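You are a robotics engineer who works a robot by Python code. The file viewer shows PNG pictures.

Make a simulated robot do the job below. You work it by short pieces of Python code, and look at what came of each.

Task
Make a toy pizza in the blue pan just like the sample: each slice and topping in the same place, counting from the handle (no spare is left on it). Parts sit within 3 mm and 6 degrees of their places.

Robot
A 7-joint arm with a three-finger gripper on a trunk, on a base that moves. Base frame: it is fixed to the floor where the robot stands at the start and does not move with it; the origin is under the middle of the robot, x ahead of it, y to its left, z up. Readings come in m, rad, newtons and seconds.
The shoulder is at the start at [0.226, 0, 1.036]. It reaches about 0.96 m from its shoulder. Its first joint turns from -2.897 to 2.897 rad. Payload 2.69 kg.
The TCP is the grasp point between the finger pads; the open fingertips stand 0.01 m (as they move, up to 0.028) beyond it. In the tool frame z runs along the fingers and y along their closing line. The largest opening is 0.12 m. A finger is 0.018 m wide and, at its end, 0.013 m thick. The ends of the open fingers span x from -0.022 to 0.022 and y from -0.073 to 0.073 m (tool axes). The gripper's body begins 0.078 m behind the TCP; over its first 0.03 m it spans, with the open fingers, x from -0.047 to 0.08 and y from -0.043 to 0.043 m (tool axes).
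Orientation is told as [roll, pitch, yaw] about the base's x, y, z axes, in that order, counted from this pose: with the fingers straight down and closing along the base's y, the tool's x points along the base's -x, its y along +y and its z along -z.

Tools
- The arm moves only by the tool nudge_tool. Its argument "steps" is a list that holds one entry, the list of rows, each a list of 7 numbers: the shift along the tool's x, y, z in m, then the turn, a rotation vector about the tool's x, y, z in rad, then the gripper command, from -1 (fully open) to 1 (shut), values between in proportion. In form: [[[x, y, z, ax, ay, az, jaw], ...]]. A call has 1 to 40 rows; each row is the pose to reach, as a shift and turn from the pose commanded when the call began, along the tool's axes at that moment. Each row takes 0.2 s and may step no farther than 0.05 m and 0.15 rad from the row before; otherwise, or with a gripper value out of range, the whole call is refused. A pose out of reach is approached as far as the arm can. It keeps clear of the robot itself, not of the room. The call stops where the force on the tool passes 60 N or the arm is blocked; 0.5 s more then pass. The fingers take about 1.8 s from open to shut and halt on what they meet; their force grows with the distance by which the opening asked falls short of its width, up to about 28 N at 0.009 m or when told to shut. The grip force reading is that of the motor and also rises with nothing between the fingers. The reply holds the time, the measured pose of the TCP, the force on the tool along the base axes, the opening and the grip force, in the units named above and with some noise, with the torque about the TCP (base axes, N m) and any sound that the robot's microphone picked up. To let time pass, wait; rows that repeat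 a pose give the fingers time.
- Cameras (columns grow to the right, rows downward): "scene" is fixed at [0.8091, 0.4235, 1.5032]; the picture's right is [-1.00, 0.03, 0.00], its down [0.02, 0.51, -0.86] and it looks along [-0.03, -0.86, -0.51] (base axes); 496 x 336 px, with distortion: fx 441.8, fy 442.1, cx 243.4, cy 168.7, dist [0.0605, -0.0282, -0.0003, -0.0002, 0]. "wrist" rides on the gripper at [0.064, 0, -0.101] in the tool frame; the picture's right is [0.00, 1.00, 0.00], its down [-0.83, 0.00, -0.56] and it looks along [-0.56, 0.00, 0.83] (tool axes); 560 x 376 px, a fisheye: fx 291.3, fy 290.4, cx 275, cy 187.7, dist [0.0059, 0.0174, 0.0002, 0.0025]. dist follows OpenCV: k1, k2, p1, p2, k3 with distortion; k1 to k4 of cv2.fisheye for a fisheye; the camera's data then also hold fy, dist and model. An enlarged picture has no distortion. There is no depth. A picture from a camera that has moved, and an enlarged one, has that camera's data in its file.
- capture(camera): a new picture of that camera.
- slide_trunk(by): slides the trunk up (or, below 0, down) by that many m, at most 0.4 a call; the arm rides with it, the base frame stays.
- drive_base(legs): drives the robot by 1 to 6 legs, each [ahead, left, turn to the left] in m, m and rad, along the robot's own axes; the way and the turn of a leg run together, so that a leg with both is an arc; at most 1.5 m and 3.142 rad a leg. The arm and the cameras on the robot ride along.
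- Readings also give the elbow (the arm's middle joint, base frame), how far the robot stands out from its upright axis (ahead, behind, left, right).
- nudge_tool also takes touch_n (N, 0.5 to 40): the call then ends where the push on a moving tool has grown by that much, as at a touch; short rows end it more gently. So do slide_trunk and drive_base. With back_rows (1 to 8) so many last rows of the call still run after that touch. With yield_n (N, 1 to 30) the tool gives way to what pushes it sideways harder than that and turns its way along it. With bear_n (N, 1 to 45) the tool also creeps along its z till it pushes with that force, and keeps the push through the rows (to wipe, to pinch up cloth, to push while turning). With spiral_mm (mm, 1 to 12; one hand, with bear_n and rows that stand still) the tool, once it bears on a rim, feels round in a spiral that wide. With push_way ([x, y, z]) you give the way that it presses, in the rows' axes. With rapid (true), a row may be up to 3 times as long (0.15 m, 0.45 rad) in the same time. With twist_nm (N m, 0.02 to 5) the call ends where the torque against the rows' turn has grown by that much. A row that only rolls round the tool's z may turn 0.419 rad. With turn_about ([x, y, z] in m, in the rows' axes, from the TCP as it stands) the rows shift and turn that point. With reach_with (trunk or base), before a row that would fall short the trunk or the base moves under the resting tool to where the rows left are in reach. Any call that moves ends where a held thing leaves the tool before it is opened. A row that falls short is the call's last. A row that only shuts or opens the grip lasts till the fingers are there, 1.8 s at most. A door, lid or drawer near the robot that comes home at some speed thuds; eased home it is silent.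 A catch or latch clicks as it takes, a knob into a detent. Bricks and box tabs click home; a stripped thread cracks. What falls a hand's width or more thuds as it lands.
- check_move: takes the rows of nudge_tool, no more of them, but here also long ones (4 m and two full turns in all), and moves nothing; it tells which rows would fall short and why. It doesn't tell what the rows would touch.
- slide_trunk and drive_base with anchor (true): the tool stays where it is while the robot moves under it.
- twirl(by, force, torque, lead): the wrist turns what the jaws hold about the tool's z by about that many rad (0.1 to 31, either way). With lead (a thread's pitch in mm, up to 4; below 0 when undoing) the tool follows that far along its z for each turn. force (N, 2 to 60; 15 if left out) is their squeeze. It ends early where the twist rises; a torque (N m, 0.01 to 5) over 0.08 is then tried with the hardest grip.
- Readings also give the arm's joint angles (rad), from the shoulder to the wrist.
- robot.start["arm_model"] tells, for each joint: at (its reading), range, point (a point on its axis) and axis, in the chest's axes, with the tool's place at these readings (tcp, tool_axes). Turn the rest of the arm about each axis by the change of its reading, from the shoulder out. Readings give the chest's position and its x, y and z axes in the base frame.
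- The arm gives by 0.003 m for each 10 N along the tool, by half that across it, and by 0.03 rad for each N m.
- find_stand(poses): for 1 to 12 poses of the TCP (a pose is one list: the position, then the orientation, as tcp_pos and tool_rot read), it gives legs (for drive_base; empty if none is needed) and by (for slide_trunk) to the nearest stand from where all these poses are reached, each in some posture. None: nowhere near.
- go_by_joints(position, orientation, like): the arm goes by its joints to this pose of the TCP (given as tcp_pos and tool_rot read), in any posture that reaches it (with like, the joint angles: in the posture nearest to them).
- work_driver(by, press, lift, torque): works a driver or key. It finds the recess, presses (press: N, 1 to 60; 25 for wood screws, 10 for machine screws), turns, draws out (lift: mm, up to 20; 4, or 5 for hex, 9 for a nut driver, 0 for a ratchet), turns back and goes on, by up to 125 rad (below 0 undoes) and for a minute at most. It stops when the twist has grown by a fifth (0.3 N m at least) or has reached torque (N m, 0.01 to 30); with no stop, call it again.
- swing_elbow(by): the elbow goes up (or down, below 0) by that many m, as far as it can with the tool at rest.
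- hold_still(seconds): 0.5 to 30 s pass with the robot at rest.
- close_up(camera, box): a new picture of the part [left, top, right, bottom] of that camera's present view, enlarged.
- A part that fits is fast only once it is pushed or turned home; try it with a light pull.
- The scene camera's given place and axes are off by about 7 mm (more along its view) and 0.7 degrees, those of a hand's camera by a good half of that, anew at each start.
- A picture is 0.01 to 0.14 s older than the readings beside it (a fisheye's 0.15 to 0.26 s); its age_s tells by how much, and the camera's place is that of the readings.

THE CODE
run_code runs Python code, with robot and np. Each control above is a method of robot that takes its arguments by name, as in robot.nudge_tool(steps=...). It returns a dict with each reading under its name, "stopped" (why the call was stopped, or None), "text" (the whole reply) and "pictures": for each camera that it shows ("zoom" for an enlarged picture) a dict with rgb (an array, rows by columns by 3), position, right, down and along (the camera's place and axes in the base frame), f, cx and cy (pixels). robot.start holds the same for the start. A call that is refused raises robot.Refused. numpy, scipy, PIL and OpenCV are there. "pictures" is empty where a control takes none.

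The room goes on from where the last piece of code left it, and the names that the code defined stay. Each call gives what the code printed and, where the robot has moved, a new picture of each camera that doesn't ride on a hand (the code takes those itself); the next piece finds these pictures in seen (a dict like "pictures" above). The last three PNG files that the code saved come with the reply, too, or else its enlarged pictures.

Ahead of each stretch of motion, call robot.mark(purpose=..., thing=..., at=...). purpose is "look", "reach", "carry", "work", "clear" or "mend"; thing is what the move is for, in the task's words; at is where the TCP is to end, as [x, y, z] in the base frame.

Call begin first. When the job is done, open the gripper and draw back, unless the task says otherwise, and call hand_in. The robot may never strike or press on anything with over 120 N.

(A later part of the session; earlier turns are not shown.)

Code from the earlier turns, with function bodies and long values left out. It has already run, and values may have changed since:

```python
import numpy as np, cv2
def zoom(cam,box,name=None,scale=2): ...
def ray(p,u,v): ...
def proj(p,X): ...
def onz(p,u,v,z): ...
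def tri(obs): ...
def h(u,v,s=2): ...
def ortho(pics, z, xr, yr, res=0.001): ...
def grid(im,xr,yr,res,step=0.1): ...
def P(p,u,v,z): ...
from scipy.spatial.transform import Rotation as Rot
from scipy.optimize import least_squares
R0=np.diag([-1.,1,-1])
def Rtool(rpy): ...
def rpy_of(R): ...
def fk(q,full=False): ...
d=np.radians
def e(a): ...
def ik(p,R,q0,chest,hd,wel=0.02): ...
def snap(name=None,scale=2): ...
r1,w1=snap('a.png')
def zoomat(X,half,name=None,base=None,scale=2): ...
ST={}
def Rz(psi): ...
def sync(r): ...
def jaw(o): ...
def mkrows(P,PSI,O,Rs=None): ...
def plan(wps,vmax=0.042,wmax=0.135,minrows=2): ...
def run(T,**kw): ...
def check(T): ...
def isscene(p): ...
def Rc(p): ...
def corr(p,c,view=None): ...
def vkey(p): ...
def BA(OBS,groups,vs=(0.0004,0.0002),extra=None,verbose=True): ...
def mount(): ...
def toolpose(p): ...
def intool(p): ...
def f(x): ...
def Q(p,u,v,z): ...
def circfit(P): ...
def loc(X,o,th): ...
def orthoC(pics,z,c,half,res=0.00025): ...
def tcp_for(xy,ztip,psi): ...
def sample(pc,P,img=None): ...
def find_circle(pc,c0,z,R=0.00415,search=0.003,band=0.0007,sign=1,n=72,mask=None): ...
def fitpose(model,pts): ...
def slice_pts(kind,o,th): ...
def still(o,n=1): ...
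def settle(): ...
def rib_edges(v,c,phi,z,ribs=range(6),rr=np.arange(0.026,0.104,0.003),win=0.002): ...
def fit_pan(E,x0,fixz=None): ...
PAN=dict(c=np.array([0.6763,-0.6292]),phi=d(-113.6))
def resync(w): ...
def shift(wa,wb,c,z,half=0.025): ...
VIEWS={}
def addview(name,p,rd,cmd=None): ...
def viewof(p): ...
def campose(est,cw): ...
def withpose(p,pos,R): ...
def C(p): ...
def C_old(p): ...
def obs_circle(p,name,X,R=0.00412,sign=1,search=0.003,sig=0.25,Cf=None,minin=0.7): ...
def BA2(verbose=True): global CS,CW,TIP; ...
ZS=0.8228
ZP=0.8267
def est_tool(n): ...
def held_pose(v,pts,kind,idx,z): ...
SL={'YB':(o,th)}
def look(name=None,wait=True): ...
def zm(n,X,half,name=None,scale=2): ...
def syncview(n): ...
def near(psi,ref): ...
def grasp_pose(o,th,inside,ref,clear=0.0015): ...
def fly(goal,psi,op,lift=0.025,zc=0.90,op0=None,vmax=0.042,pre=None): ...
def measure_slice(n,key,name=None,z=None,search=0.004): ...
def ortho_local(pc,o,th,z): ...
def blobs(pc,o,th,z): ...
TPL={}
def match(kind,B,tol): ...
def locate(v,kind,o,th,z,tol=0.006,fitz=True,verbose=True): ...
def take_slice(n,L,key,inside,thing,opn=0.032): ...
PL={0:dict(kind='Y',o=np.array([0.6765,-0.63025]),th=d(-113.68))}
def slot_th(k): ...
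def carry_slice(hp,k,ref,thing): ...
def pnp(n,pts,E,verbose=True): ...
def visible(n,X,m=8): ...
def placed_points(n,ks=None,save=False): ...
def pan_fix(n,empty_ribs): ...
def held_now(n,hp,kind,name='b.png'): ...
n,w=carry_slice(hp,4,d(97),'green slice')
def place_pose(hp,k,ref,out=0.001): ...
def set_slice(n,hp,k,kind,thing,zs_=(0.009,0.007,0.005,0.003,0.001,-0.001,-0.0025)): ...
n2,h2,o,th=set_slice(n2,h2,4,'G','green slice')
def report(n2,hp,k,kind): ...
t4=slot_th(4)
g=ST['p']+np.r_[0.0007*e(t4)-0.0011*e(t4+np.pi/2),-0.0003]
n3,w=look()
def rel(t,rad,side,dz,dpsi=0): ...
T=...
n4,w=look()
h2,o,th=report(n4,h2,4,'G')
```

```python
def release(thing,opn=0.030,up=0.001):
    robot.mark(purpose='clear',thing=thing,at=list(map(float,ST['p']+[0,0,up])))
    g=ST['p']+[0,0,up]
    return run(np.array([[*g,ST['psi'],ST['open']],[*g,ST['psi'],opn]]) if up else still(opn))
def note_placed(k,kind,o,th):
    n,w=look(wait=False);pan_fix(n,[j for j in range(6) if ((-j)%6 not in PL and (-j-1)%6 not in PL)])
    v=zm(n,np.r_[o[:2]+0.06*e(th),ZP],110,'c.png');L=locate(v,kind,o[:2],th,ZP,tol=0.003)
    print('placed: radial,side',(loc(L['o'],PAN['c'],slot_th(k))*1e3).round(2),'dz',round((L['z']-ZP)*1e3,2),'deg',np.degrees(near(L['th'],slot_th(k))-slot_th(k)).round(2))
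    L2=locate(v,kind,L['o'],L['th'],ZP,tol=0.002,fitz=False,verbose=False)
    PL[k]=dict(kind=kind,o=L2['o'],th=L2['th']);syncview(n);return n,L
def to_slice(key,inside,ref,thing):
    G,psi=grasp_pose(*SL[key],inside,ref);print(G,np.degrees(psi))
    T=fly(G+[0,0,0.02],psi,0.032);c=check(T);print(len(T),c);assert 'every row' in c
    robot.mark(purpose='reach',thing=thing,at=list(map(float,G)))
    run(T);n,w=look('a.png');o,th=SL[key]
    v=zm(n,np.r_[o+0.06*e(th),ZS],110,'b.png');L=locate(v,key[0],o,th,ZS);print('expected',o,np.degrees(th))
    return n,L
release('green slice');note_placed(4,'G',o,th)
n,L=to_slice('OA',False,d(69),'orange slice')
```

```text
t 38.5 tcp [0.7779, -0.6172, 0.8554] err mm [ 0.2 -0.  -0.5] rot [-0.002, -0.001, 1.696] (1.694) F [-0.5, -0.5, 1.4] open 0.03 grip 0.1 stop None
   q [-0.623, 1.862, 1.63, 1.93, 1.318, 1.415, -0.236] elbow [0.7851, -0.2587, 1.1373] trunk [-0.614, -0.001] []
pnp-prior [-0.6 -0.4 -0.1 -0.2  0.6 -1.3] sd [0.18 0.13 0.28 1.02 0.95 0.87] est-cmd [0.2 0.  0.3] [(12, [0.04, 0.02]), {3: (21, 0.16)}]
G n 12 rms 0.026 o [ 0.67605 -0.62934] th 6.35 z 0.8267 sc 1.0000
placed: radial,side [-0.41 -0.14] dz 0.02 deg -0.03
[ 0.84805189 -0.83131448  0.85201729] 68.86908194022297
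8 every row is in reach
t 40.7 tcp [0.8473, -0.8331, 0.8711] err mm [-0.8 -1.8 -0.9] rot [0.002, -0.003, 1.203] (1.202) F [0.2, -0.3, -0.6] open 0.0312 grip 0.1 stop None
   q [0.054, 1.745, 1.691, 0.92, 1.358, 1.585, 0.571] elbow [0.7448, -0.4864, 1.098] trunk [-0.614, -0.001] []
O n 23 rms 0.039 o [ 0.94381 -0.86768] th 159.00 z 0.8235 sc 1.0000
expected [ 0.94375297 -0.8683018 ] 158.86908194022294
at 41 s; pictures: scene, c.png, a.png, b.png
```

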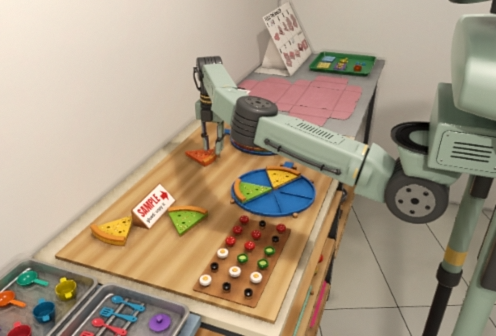

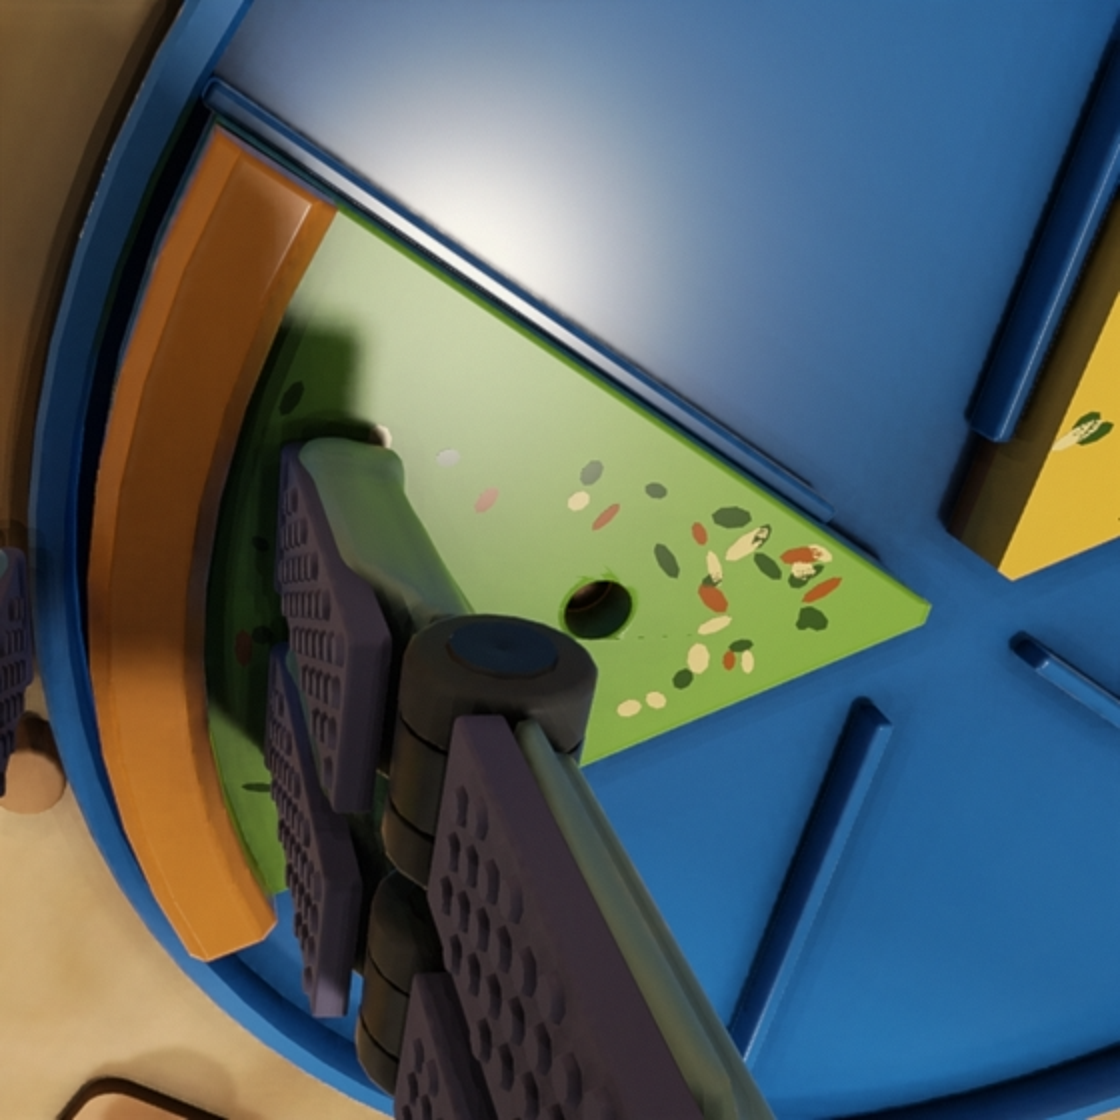

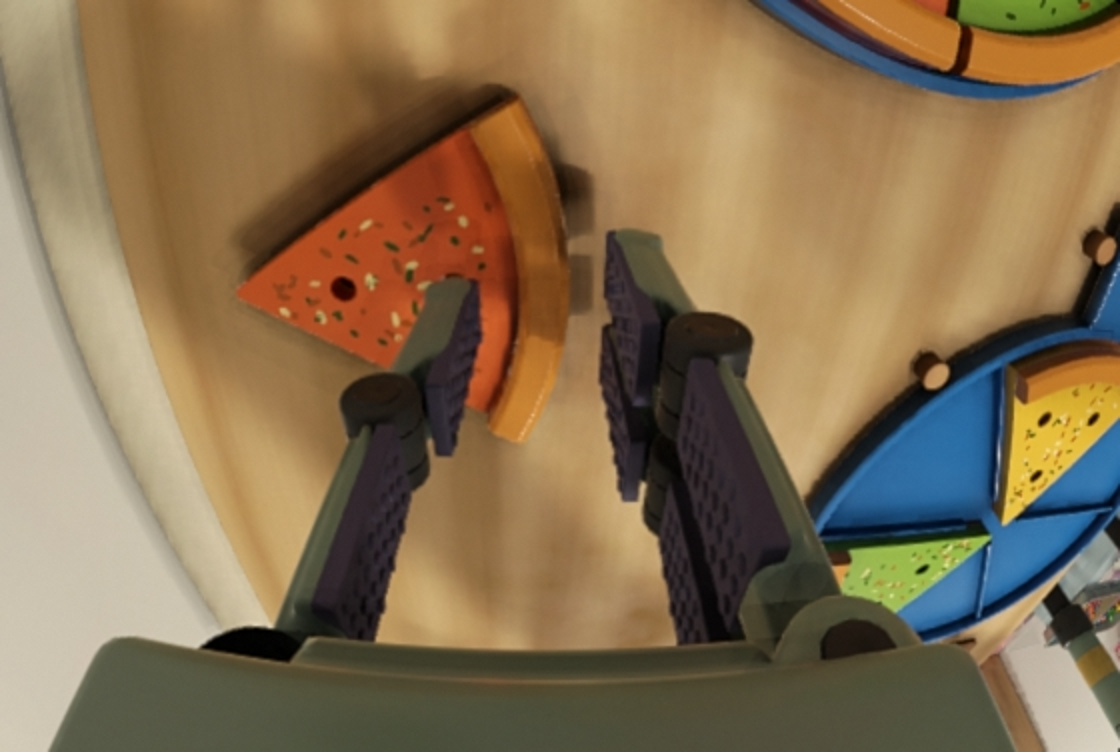

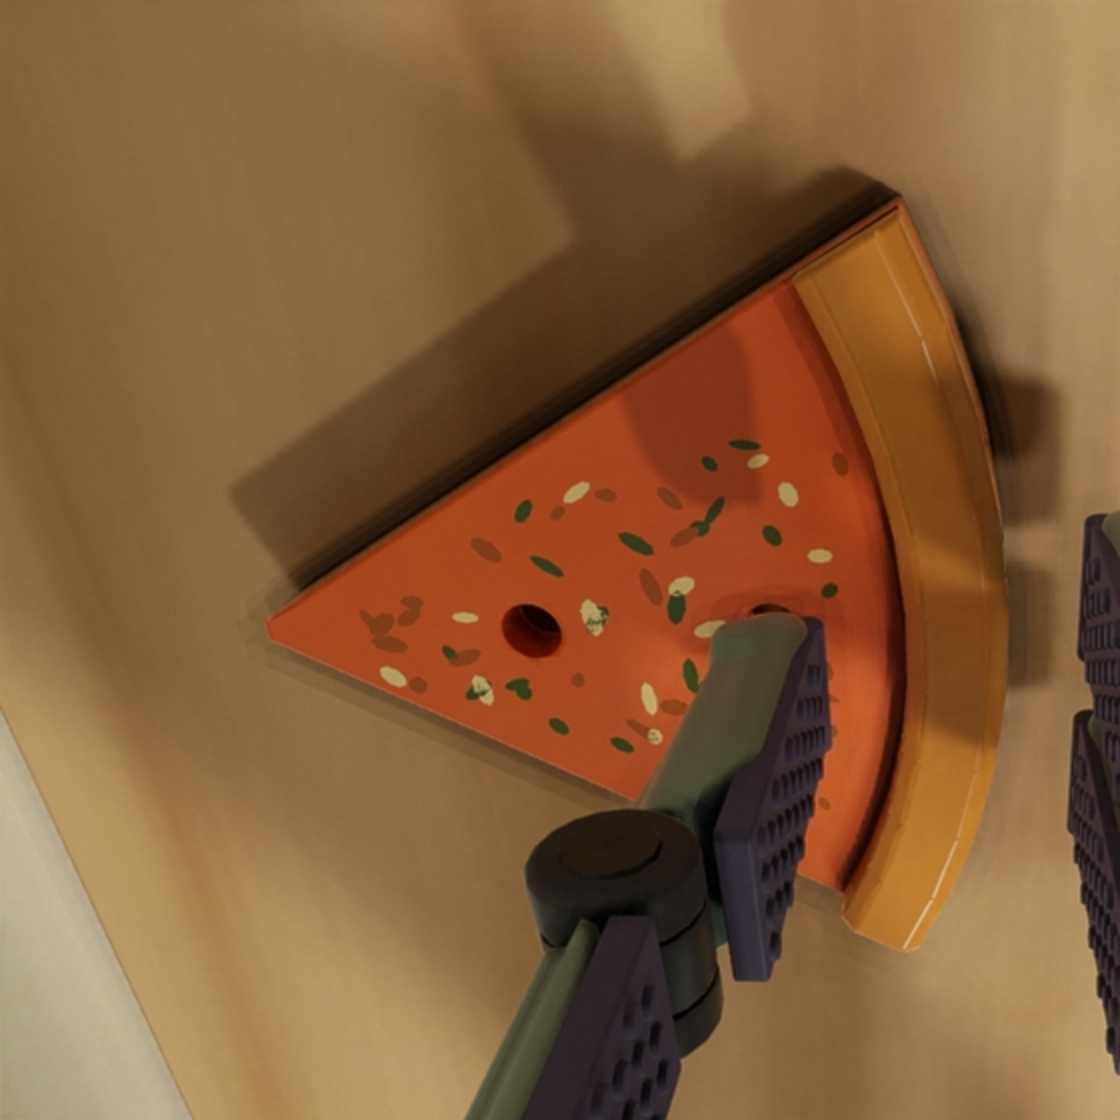

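```python
hp=take_slice(n,L,'OA',False,'orange slice')
```

```text
move [  0.2   1.9 -18.9] 0.02
t 42.5 tcp [0.8477, -0.8287, 0.852] err mm [-0.3  2.2 -0.7] rot [0.0, -0.001, 1.203] (1.204) F [-0.8, 0.0, -0.2] open 0.0312 grip 0.0 stop None
   q [0.037, 1.723, 1.702, 0.953, 1.37, 1.555, 0.557] elbow [0.745, -0.4803, 1.0903] trunk [-0.614, -0.001] []
O n 21 rms 0.034 o [ 0.94345 -0.86698] th 158.95 z 0.8213 sc 1.0000
t 43.7 tcp [0.8477, -0.8287, 0.8519] err mm [-0.3  2.2 -0.8] rot [0.0, -0.001, 1.203] (1.204) F [1.1, 0.6, 0.1] open 0.0138 grip 23.5 stop None
   q [0.037, 1.723, 1.702, 0.955, 1.37, 1.555, 0.557] elbow [0.745, -0.4803, 1.0903] trunk [-0.614, -0.001] []
O n 25 rms 0.048 o [ 0.94279 -0.86664] th 158.87 z 0.8226 sc 1.0000
held (array([ 0.00120554, -0.1014842 ,  0.02938848]), array([-1.25298505e-03,  9.99998971e-01, -6.98273411e-04]))
at 44 s; pictures: scene, a.png, b.png
```

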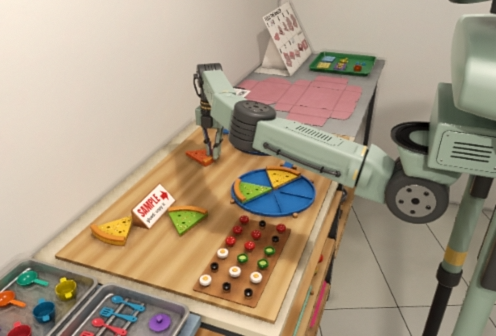

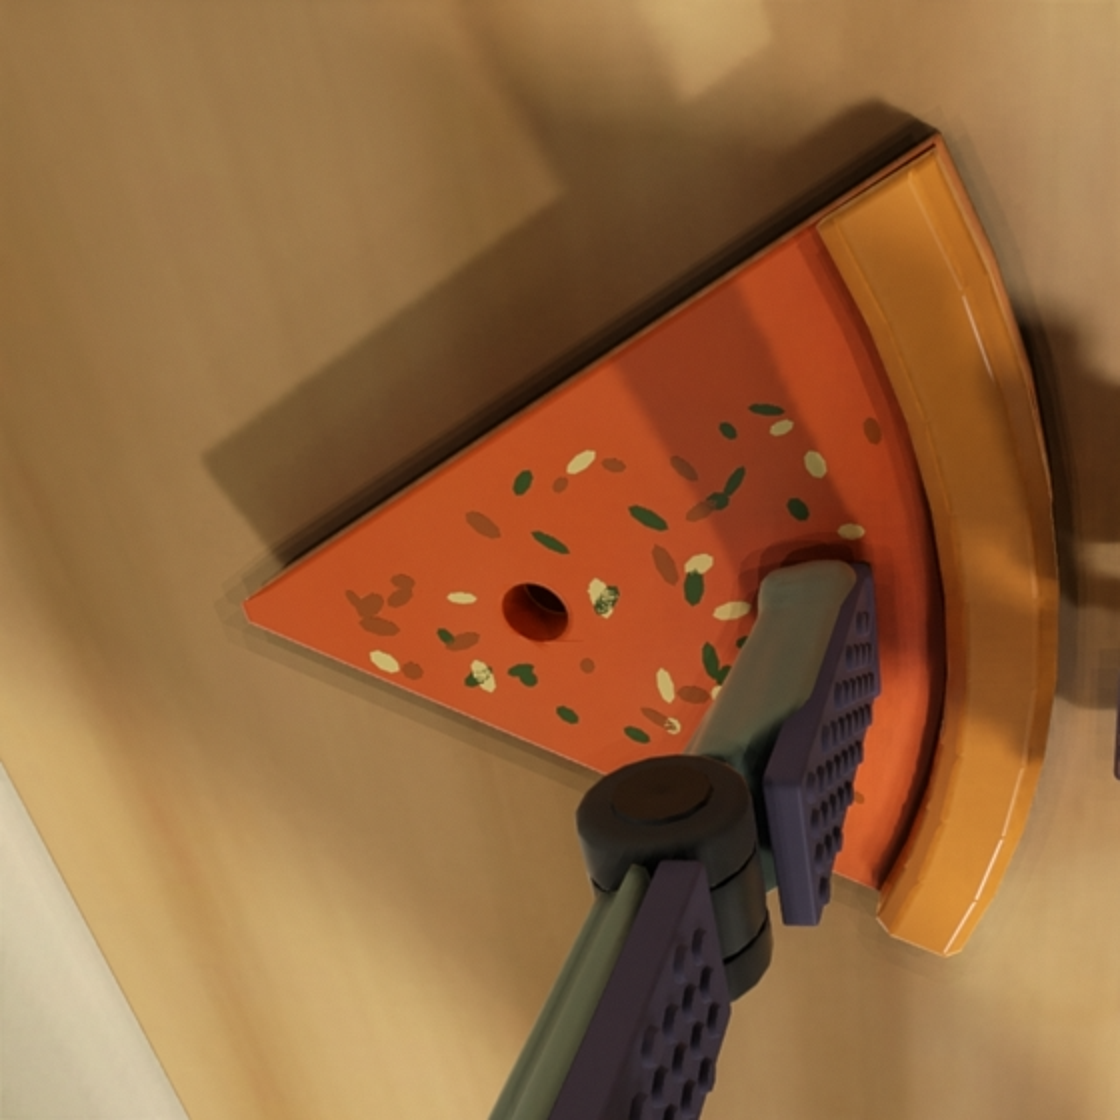

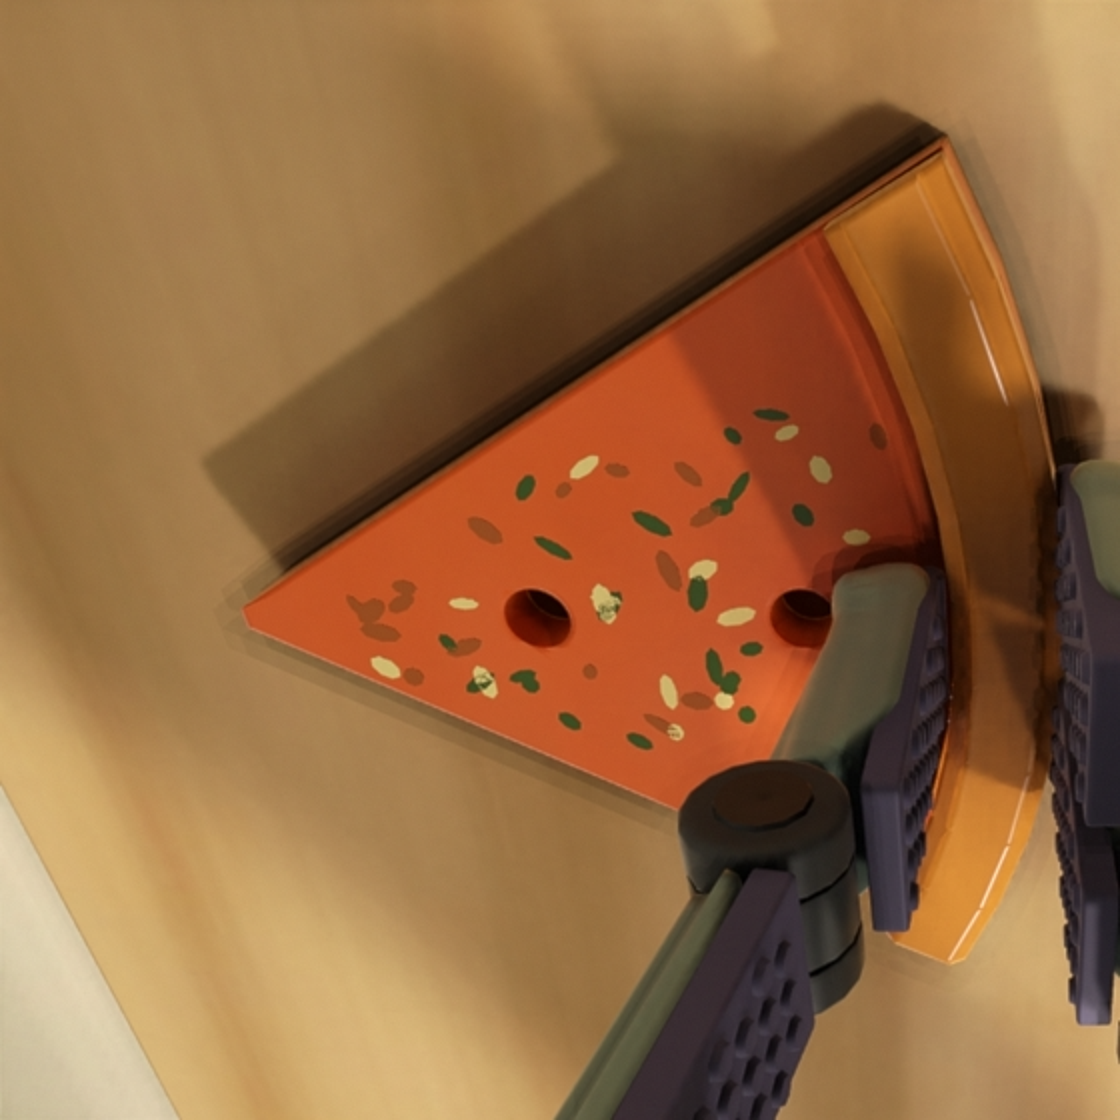

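```python
def place_pose(hp,k,ref,out=0.0013):
    th=slot_th(k);a0=np.arctan2(*(R0@hp[1])[1::-1]);psi=near(th-a0,ref)
    return np.r_[PAN['c']+out*e(th),ZP]-Rz(psi)@hp[0],psi
def fly(goal,psi,op,lift=0.025,zc=0.90,op0=None,vmax=0.042,drop=0.0):
    p0=ST['p'].copy();s0=ST['psi'];op0=ST['open'] if op0 is None else op0
    D=np.linalg.norm((goal-p0)[:2]);u=(goal-p0)[:2]/max(D,1e-6)
    a=min(0.3,0.09/max(D,1e-6));top=goal+[0,0,drop]
    wps=[(np.r_[p0[:2]+u*0.002,p0[2]+lift],s0+0.01*(psi-s0),op0),
         (np.r_[p0[:2]+u*D*a,zc],s0+(psi-s0)*a,op0+(op-op0)*0.5),
         (np.r_[p0[:2]+u*D*(1-a*0.4),max(top[2],(zc+top[2])/2+0.004)],s0+(psi-s0)*(1-a*0.4),op),(top,psi,op)]
    T=plan(wps,vmax=vmax)
    if drop: T=np.vstack([T]+[[*(goal+[0,0,drop*f_]),psi,op] for f_ in (0.55,0.2,0)])
    return T
def empty_ribs(): return [j for j in range(6) if ((-j)%6 not in PL and (-j-1)%6 not in PL)]
def carry_slice(hp,k,ref,thing,kind):
    Pp,psi=place_pose(hp,k,ref);print(Pp,np.degrees(psi))
    T=fly(Pp+[0,0,0.012],psi,ST['open'],lift=0.03,zc=0.905,vmax=0.036,drop=0.017);c=check(T);print(len(T),c)
    assert 'every row' in c
    robot.mark(purpose='carry',thing=thing,at=list(map(float,Pp)))
    run(T);n,w=look('a.png')
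    return (n,)+report(n,hp,k,kind)
syncview(max(VIEWS))
n,hp,o,th=carry_slice(hp,1,d(96),'orange slice','O')
```

```text
[ 0.57417671 -0.63950209  0.85608848] 96.44959515479265
15 every row is in reach
t 47.2 tcp [0.5743, -0.638, 0.8695] err mm [0.1 1.5 1.4] rot [0.004, -0.003, 1.678] (1.683) F [-0.6, 0.5, -0.1] open 0.0138 grip 23.3 stop None
   q [-0.374, 1.894, 1.522, 2.255, 1.281, 1.407, -0.805] elbow [0.7788, -0.3436, 1.1565] trunk [-0.614, -0.001] []
pnp-prior [-0.9 -0.6 -0.2 -3.1 -0.1  0.3] sd [0.04 0.05 0.15 0.66 0.76 0.22] est-cmd [-0.1  1.3  0.3] [(25, [0.03, 0.0]), (35, [-0.02, 0.0]), {3: (26, -0.15)}]
O n 26 rms 0.049 o [ 0.67505 -0.62837] th -173.85 z 0.8392 sc 1.0000
slip mm [ 0.08  0.02 -0.11] [0.  0.  0.5]
tool [ 5.7410e-01 -6.3820e-01  8.6840e-01 -2.0000e-04 -3.6000e-03  1.6793e+00]
slice: radial,side(apex),side(crust) mm [ 1.3  -0.93] -1.33 dz mm 12.46 deg -0.23 F [0.6, 0.2, -1.2]
at 48 s; pictures: scene, a.png, b.png
```

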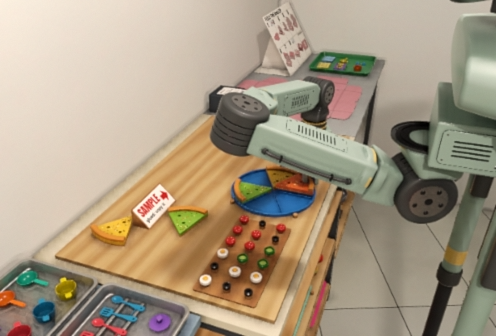

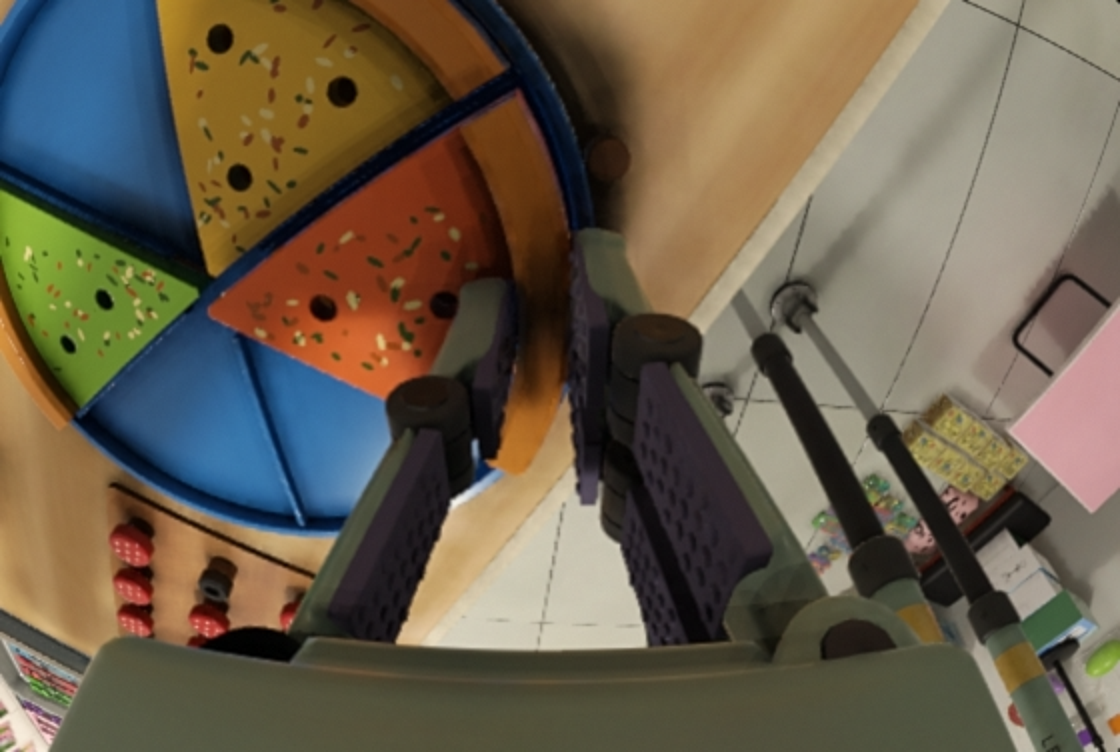

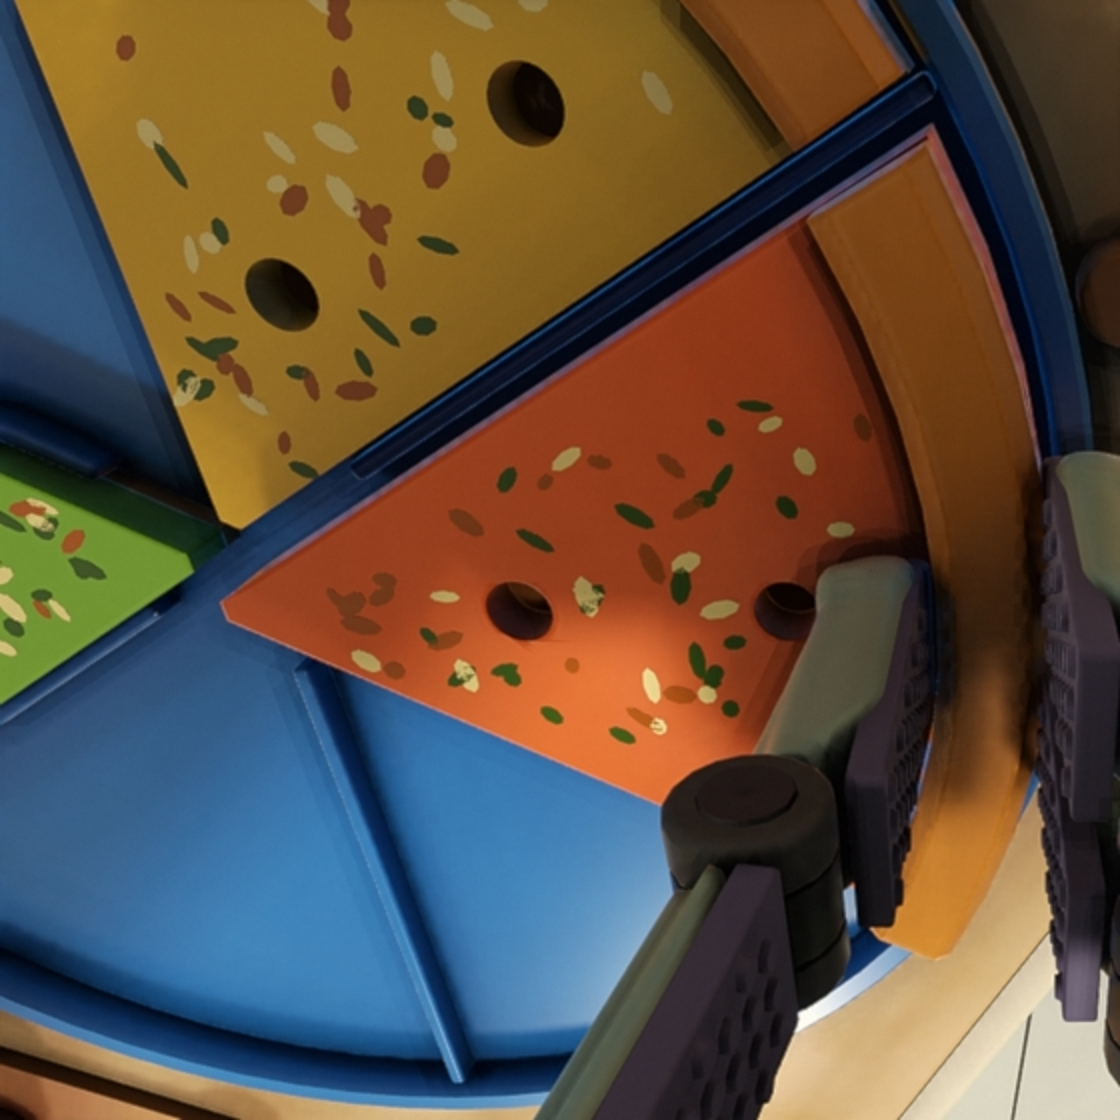

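```python
def lower_slice(n,hp,k,kind,thing,end=-0.7):
    syncview(n);Pp,psi=place_pose(hp,k,ST['psi']);t=slot_th(k);nn=np.r_[e(t+np.pi/2),0]
    s0=(ST['p']-Pp)@nn*1e3+0.04*(ST['psi']-psi)*-1e3;dz=(ST['p'][2]-Pp[2])*1e3;sg=-np.sign(s0)
    print('move',((Pp-ST['p'])*1e3).round(2),'side',round(s0,2),np.degrees(psi-ST['psi']).round(2))
    a=min(0.8,abs(s0))
    if abs(s0)>0.45: prof=[(9.5,-a),(6.5,-a),(4.4,-a),(3.8,-0.2),(3.2,0.4),(2.6,0.6),(1.2,0.1),(0,0),(end,0)]
    else: prof=[(9.5,-a),(6.5,-a),(4.4,-a),(3.9,0.7),(3.5,0),(3.1,-0.7),(2.2,-0.2),(1.0,0),(0,0),(end,0)]
    T=np.array([[*(Pp+nn*sg*s*1e-3+[0,0,z*1e-3]),psi,ST['open']] for z,s in prof if z<dz])
    robot.mark(purpose='carry',thing=thing,at=list(map(float,Pp)))
    run(T,touch_n=8);n2,w=look()
    return (n2,)+report(n2,hp,k,kind)
n,hp,o,th=lower_slice(n,hp,1,'O','orange slice')
```

```text
move [  0.14  -1.23 -12.45] side -1.08 0.23
t 49.8 tcp [0.5739, -0.6396, 0.8587] err mm [-0.3 -0.2  3.4] rot [-0.002, -0.01, 1.679] (1.683) F [0.0, -0.3, 8.5] open 0.0138 grip 23.9 stop None
   q [-0.36, 1.887, 1.55, 2.253, 1.304, 1.398, -0.813] elbow [0.7811, -0.3487, 1.1514] trunk [-0.614, -0.001] []
pnp-prior [-1.  -0.6  0.7 -1.2  0.5 -0.5] sd [0.05 0.05 0.15 0.65 0.73 0.22] est-cmd [-0.1 -0.   3.8] [(24, [0.03, 0.01]), (36, [-0.03, 0.0]), {3: (26, -0.17)}]
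O n 11 rms 0.111 o [ 0.67462 -0.63086] th -173.83 z 0.8340 sc 1.0003
slip mm [ 1.27  0.73 -3.66] [ 0.6 -0.  -4.7]
tool [ 0.5741 -0.6395  0.8591 -0.0049 -0.0094  1.6791]
slice: radial,side(apex),side(crust) mm [2.   1.49] 1.13 dz mm 7.29 deg -0.21 F [-1.1, -0.2, 7.4]
at 50 s; pictures: scene, b.png
```

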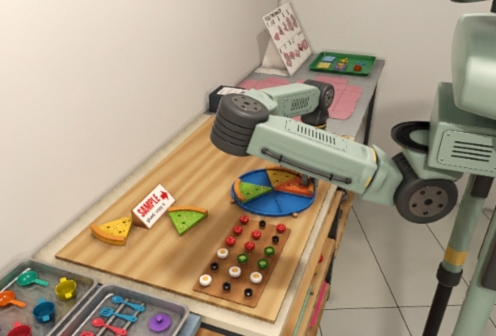

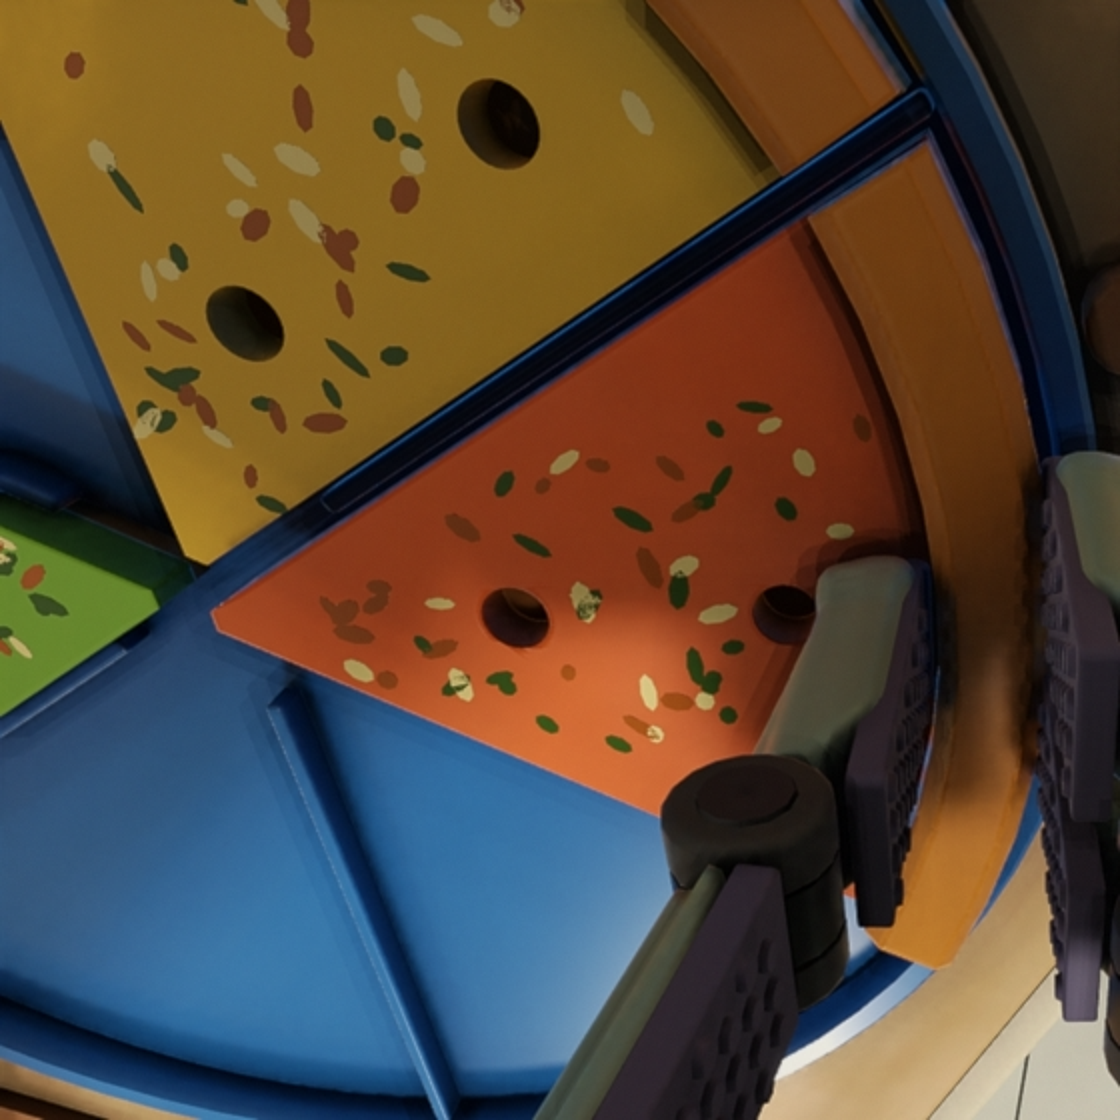

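```python
def locate6(v,kind,o,th,z,verbose=True):
    pc=C(v);B=blobs(pc,np.array(o[:2]),th,z);T_=TPL[kind]
    W=o[:2]+B[:,:1]*e(th)+B[:,1:2]*e(th+np.pi/2);uvB=proj(pc,np.c_[W,np.full(len(W),z)])
    x=np.array([o[0],o[1],z,0,0,th]);A3=np.c_[T_[:,:2],np.zeros(len(T_))]
    def world(x,P): return x[:3]+P@(Rot.from_euler('z',x[5])*Rot.from_rotvec([x[3],x[4],0])).as_matrix().T
    px=pc['f']/np.linalg.norm(pc['position']-np.r_[o[:2],z])*1e-3
    for tol in (2.0,1.0,0.5,0.3):
        uv=proj(pc,world(x,A3));pr=[]
        for i,a in enumerate(T_):
            dd=np.linalg.norm(uvB-uv[i],axis=1)+1e3*(~((a[2]/B[:,2]>0.65)&(a[2]/B[:,2]<1.5)&(B[:,3:]@a[3:]>0.8)));j=dd.argmin()
            if dd[j]<tol*px: pr.append((i,j))
        I,J=np.array(pr).T
        s=least_squares(lambda x:((proj(pc,world(x,A3[I]))-uvB[J])/px/0.05).ravel(),x,x_scale=1e-3,loss='soft_l1');x=s.x
    sd=np.sqrt(np.diag(np.linalg.inv(s.jac.T@s.jac)))
    if verbose: print('6dof n',len(I),'rms',round(np.sqrt(np.mean(s.fun**2))*0.05,3),'roll,pitch deg',np.degrees(x[3:5]).round(2),'sd',np.degrees(sd[3:5]).round(2))
    return x,world
def gaps(n,kind,k,o,th):
    v=zm(n,np.r_[o[:2]+0.06*e(th),o[2]],110);x,world=locate6(v,kind,o,th,o[2]);t=slot_th(k)
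    for nm,P,sg in [('+in',(0.021,0.0104),1),('+out',(0.0955,0.0534),1),('-in',(0.021,-0.0104),-1),('-out',(0.0955,-0.0534),-1)]:
        X=world(x,np.array([[*P,-0.012]]))[0];gap=-(X[:2]-PAN['c'])@e(t+sg*d(120))
        print(nm,'from rib axis mm',round(gap*1e3,2),'bottom over floor',round((X[2]-ZP+0.012)*1e3,2))
    X=world(x,np.array([[0.11,0,-0.012]]))[0];print('crust foot r',round(np.linalg.norm(X[:2]-PAN['c'])*1e3,2),'h',round((X[2]-ZP+0.012)*1e3,2))
    return x
x=gaps(n,'O',1,o,th)
t_,R_=est_tool(n-1);print(ST['r']['wrist_torque'])
z_=zoom('scene',[226,150,330,221],'a.png')
```

```text
6dof n 26 rms 0.038 roll,pitch deg [-2.64  1.6 ] sd [0.11 0.1 ]
+in from rib axis mm 2.54 bottom over floor 4.89
+out from rib axis mm 2.85 bottom over floor 0.83
-in from rib axis mm 1.28 bottom over floor 5.85
-out from rib axis mm 1.04 bottom over floor 5.75
crust foot r 110.78 h 2.89
[0.37, 0.0, 0.0]
at 50 s; pictures: a.png
```

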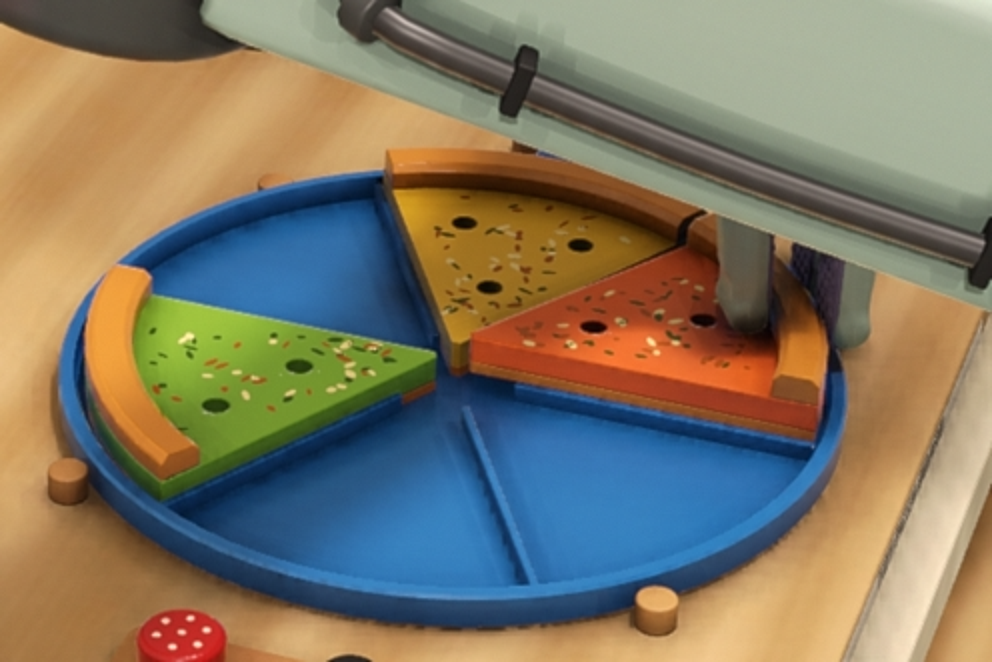

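```python
t1=slot_th(1)
robot.mark(purpose='mend',thing='orange slice',at=[0.5742,-0.6405,0.8565])
T=np.array([rel(t1,0,0.4,1.8),rel(t1,0,1.1,2.2),rel(t1,0,1.6,1.8),rel(t1,0,1.4,0.8),rel(t1,0,1.1,0.0)])
r=run(T)
n,w=look();hp2,o,th=report(n,hp,1,'O');x=gaps(n,'O',1,o,th);print(ST['r']['wrist_torque'])
```

```text
t 51.6 tcp [0.5745, -0.6416, 0.8582] err mm [ 0.2 -1.1  2.9] rot [-0.001, 0.002, 1.681] (1.683) F [-1.0, 2.6, 4.9] open 0.0138 grip 23.5 stop None
   q [-0.365, 1.883, 1.553, 2.258, 1.316, 1.386, -0.817] elbow [0.7779, -0.3472, 1.1508] trunk [-0.614, -0.001] []
pnp-prior [-1.6  0.7 -0.1  0.5  0.3 -1.7] sd [0.04 0.04 0.13 0.56 0.7  0.21] est-cmd [-0.   0.4  1.9] [(25, [0.02, 0.02]), (35, [-0.02, -0.0]), {3: (26, -0.25)}]
O n 15 rms 0.112 o [ 0.6749  -0.63097] th -173.52 z 0.8311 sc 1.0006
slip mm [-0.77 -0.21  0.65] [4.4 0.  2.9]
tool [ 0.5743 -0.6401  0.8572 -0.002   0.0037  1.6801]
slice: radial,side(apex),side(crust) mm [1.73 1.63] 1.81 dz mm 4.44 deg 0.1 F [0.3, 0.3, 1.2]
6dof n 27 rms 0.052 roll,pitch deg [-1.71  1.3 ] sd [0.11 0.1 ]
+in from rib axis mm 1.56 bottom over floor 2.81
+out from rib axis mm 1.69 bottom over floor -0.16
-in from rib axis mm 2.27 bottom over floor 3.43
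-out from rib axis mm 2.17 bottom over floor 3.03
crust foot r 110.81 h 1.11
[-0.08, 0.0, 0.01]
at 52 s; pictures: scene, b.png
```

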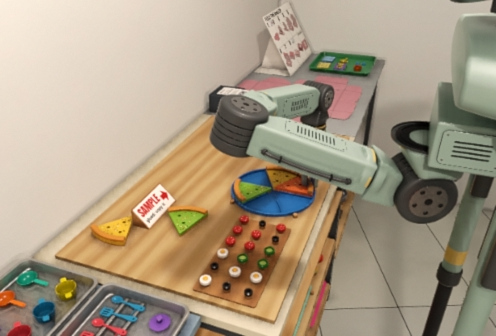

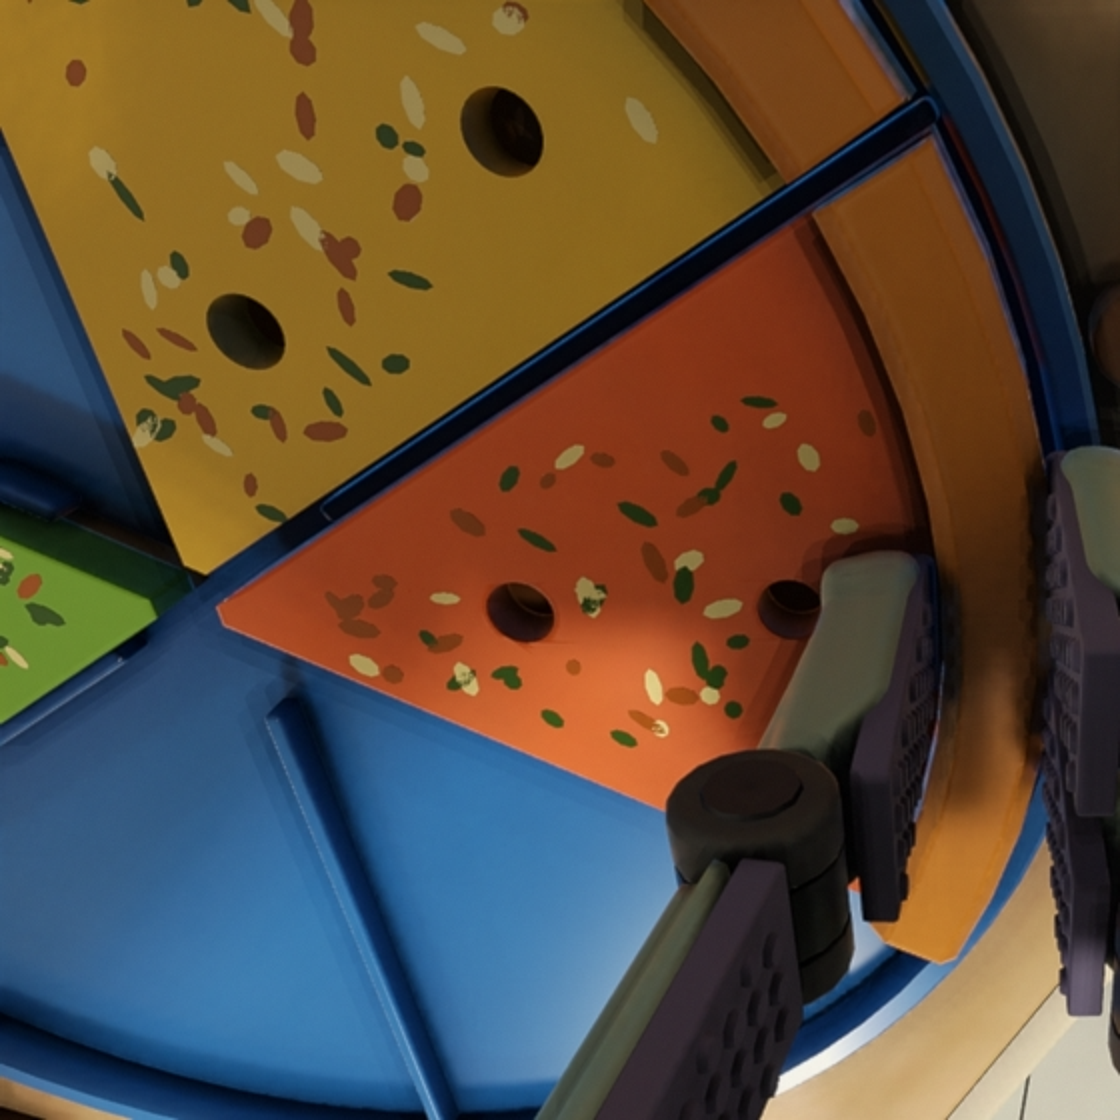

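```python
release('orange slice');n,L=note_placed(1,'O',o,th);gaps(n,'O',1,np.r_[L['o'],L['z']],L['th'])
U=e(d(-23.4))
for q in [(300,562),(500,573),(650,574)]: print('table back edge u',Q(w1,*q,0.803)[:2]@U)
for q in [(300,537),(500,545),(650,545)]: print('board back edge u',Q(w1,*q,0.811)[:2]@U)
G,psi=grasp_pose(*SL['YB'],True,d(147));print(G,G[:2]@U,np.degrees(psi))
z_=zoom('scene',[0,150,200,290],'a.png')
```

```text
t 53.0 tcp [0.5735, -0.6397, 0.8556] err mm [-0.8  0.8 -0.7] rot [-0.001, 0.003, 1.681] (1.683) F [0.1, 0.1, -0.7] open 0.0304 grip 0.1 stop None
   q [-0.368, 1.883, 1.555, 2.262, 1.319, 1.384, -0.817] elbow [0.7791, -0.3483, 1.1497] trunk [-0.614, -0.001] []
pnp-prior [-0.8  0.1  0.5 -0.9  0.3 -2.1] sd [0.04 0.04 0.14 0.6  0.7  0.21] est-cmd [-0.   1.4 -0.2] [(25, [0.01, 0.01]), (35, [-0.02, -0.0]), {3: (26, -0.23)}]
O n 21 rms 0.059 o [ 0.67516 -0.62907] th -173.47 z 0.8265 sc 1.0000
placed: radial,side [ 1.27 -0.22] dz -0.17 deg 0.15
6dof n 21 rms 0.057 roll,pitch deg [-0.05  0.11] sd [0.12 0.12]
+in from rib axis mm 2.26 bottom over floor -0.21
+out from rib axis mm 2.09 bottom over floor -0.39
-in from rib axis mm 1.93 bottom over floor -0.19
-out from rib axis mm 2.13 bottom over floor -0.3
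crust foot r 111.2 h -0.37
table back edge u 1.3082297796558282
table back edge u 1.3073598587392319
table back edge u 1.3105933710041586
board back edge u 1.259441203513948
board back edge u 1.2564364080428496
board back edge u 1.2575503227964306
[ 1.09774964 -0.44297688  0.85201729] 1.183392146998066 147.41557179043835
at 53 s; pictures: scene, c.png, a.png
```

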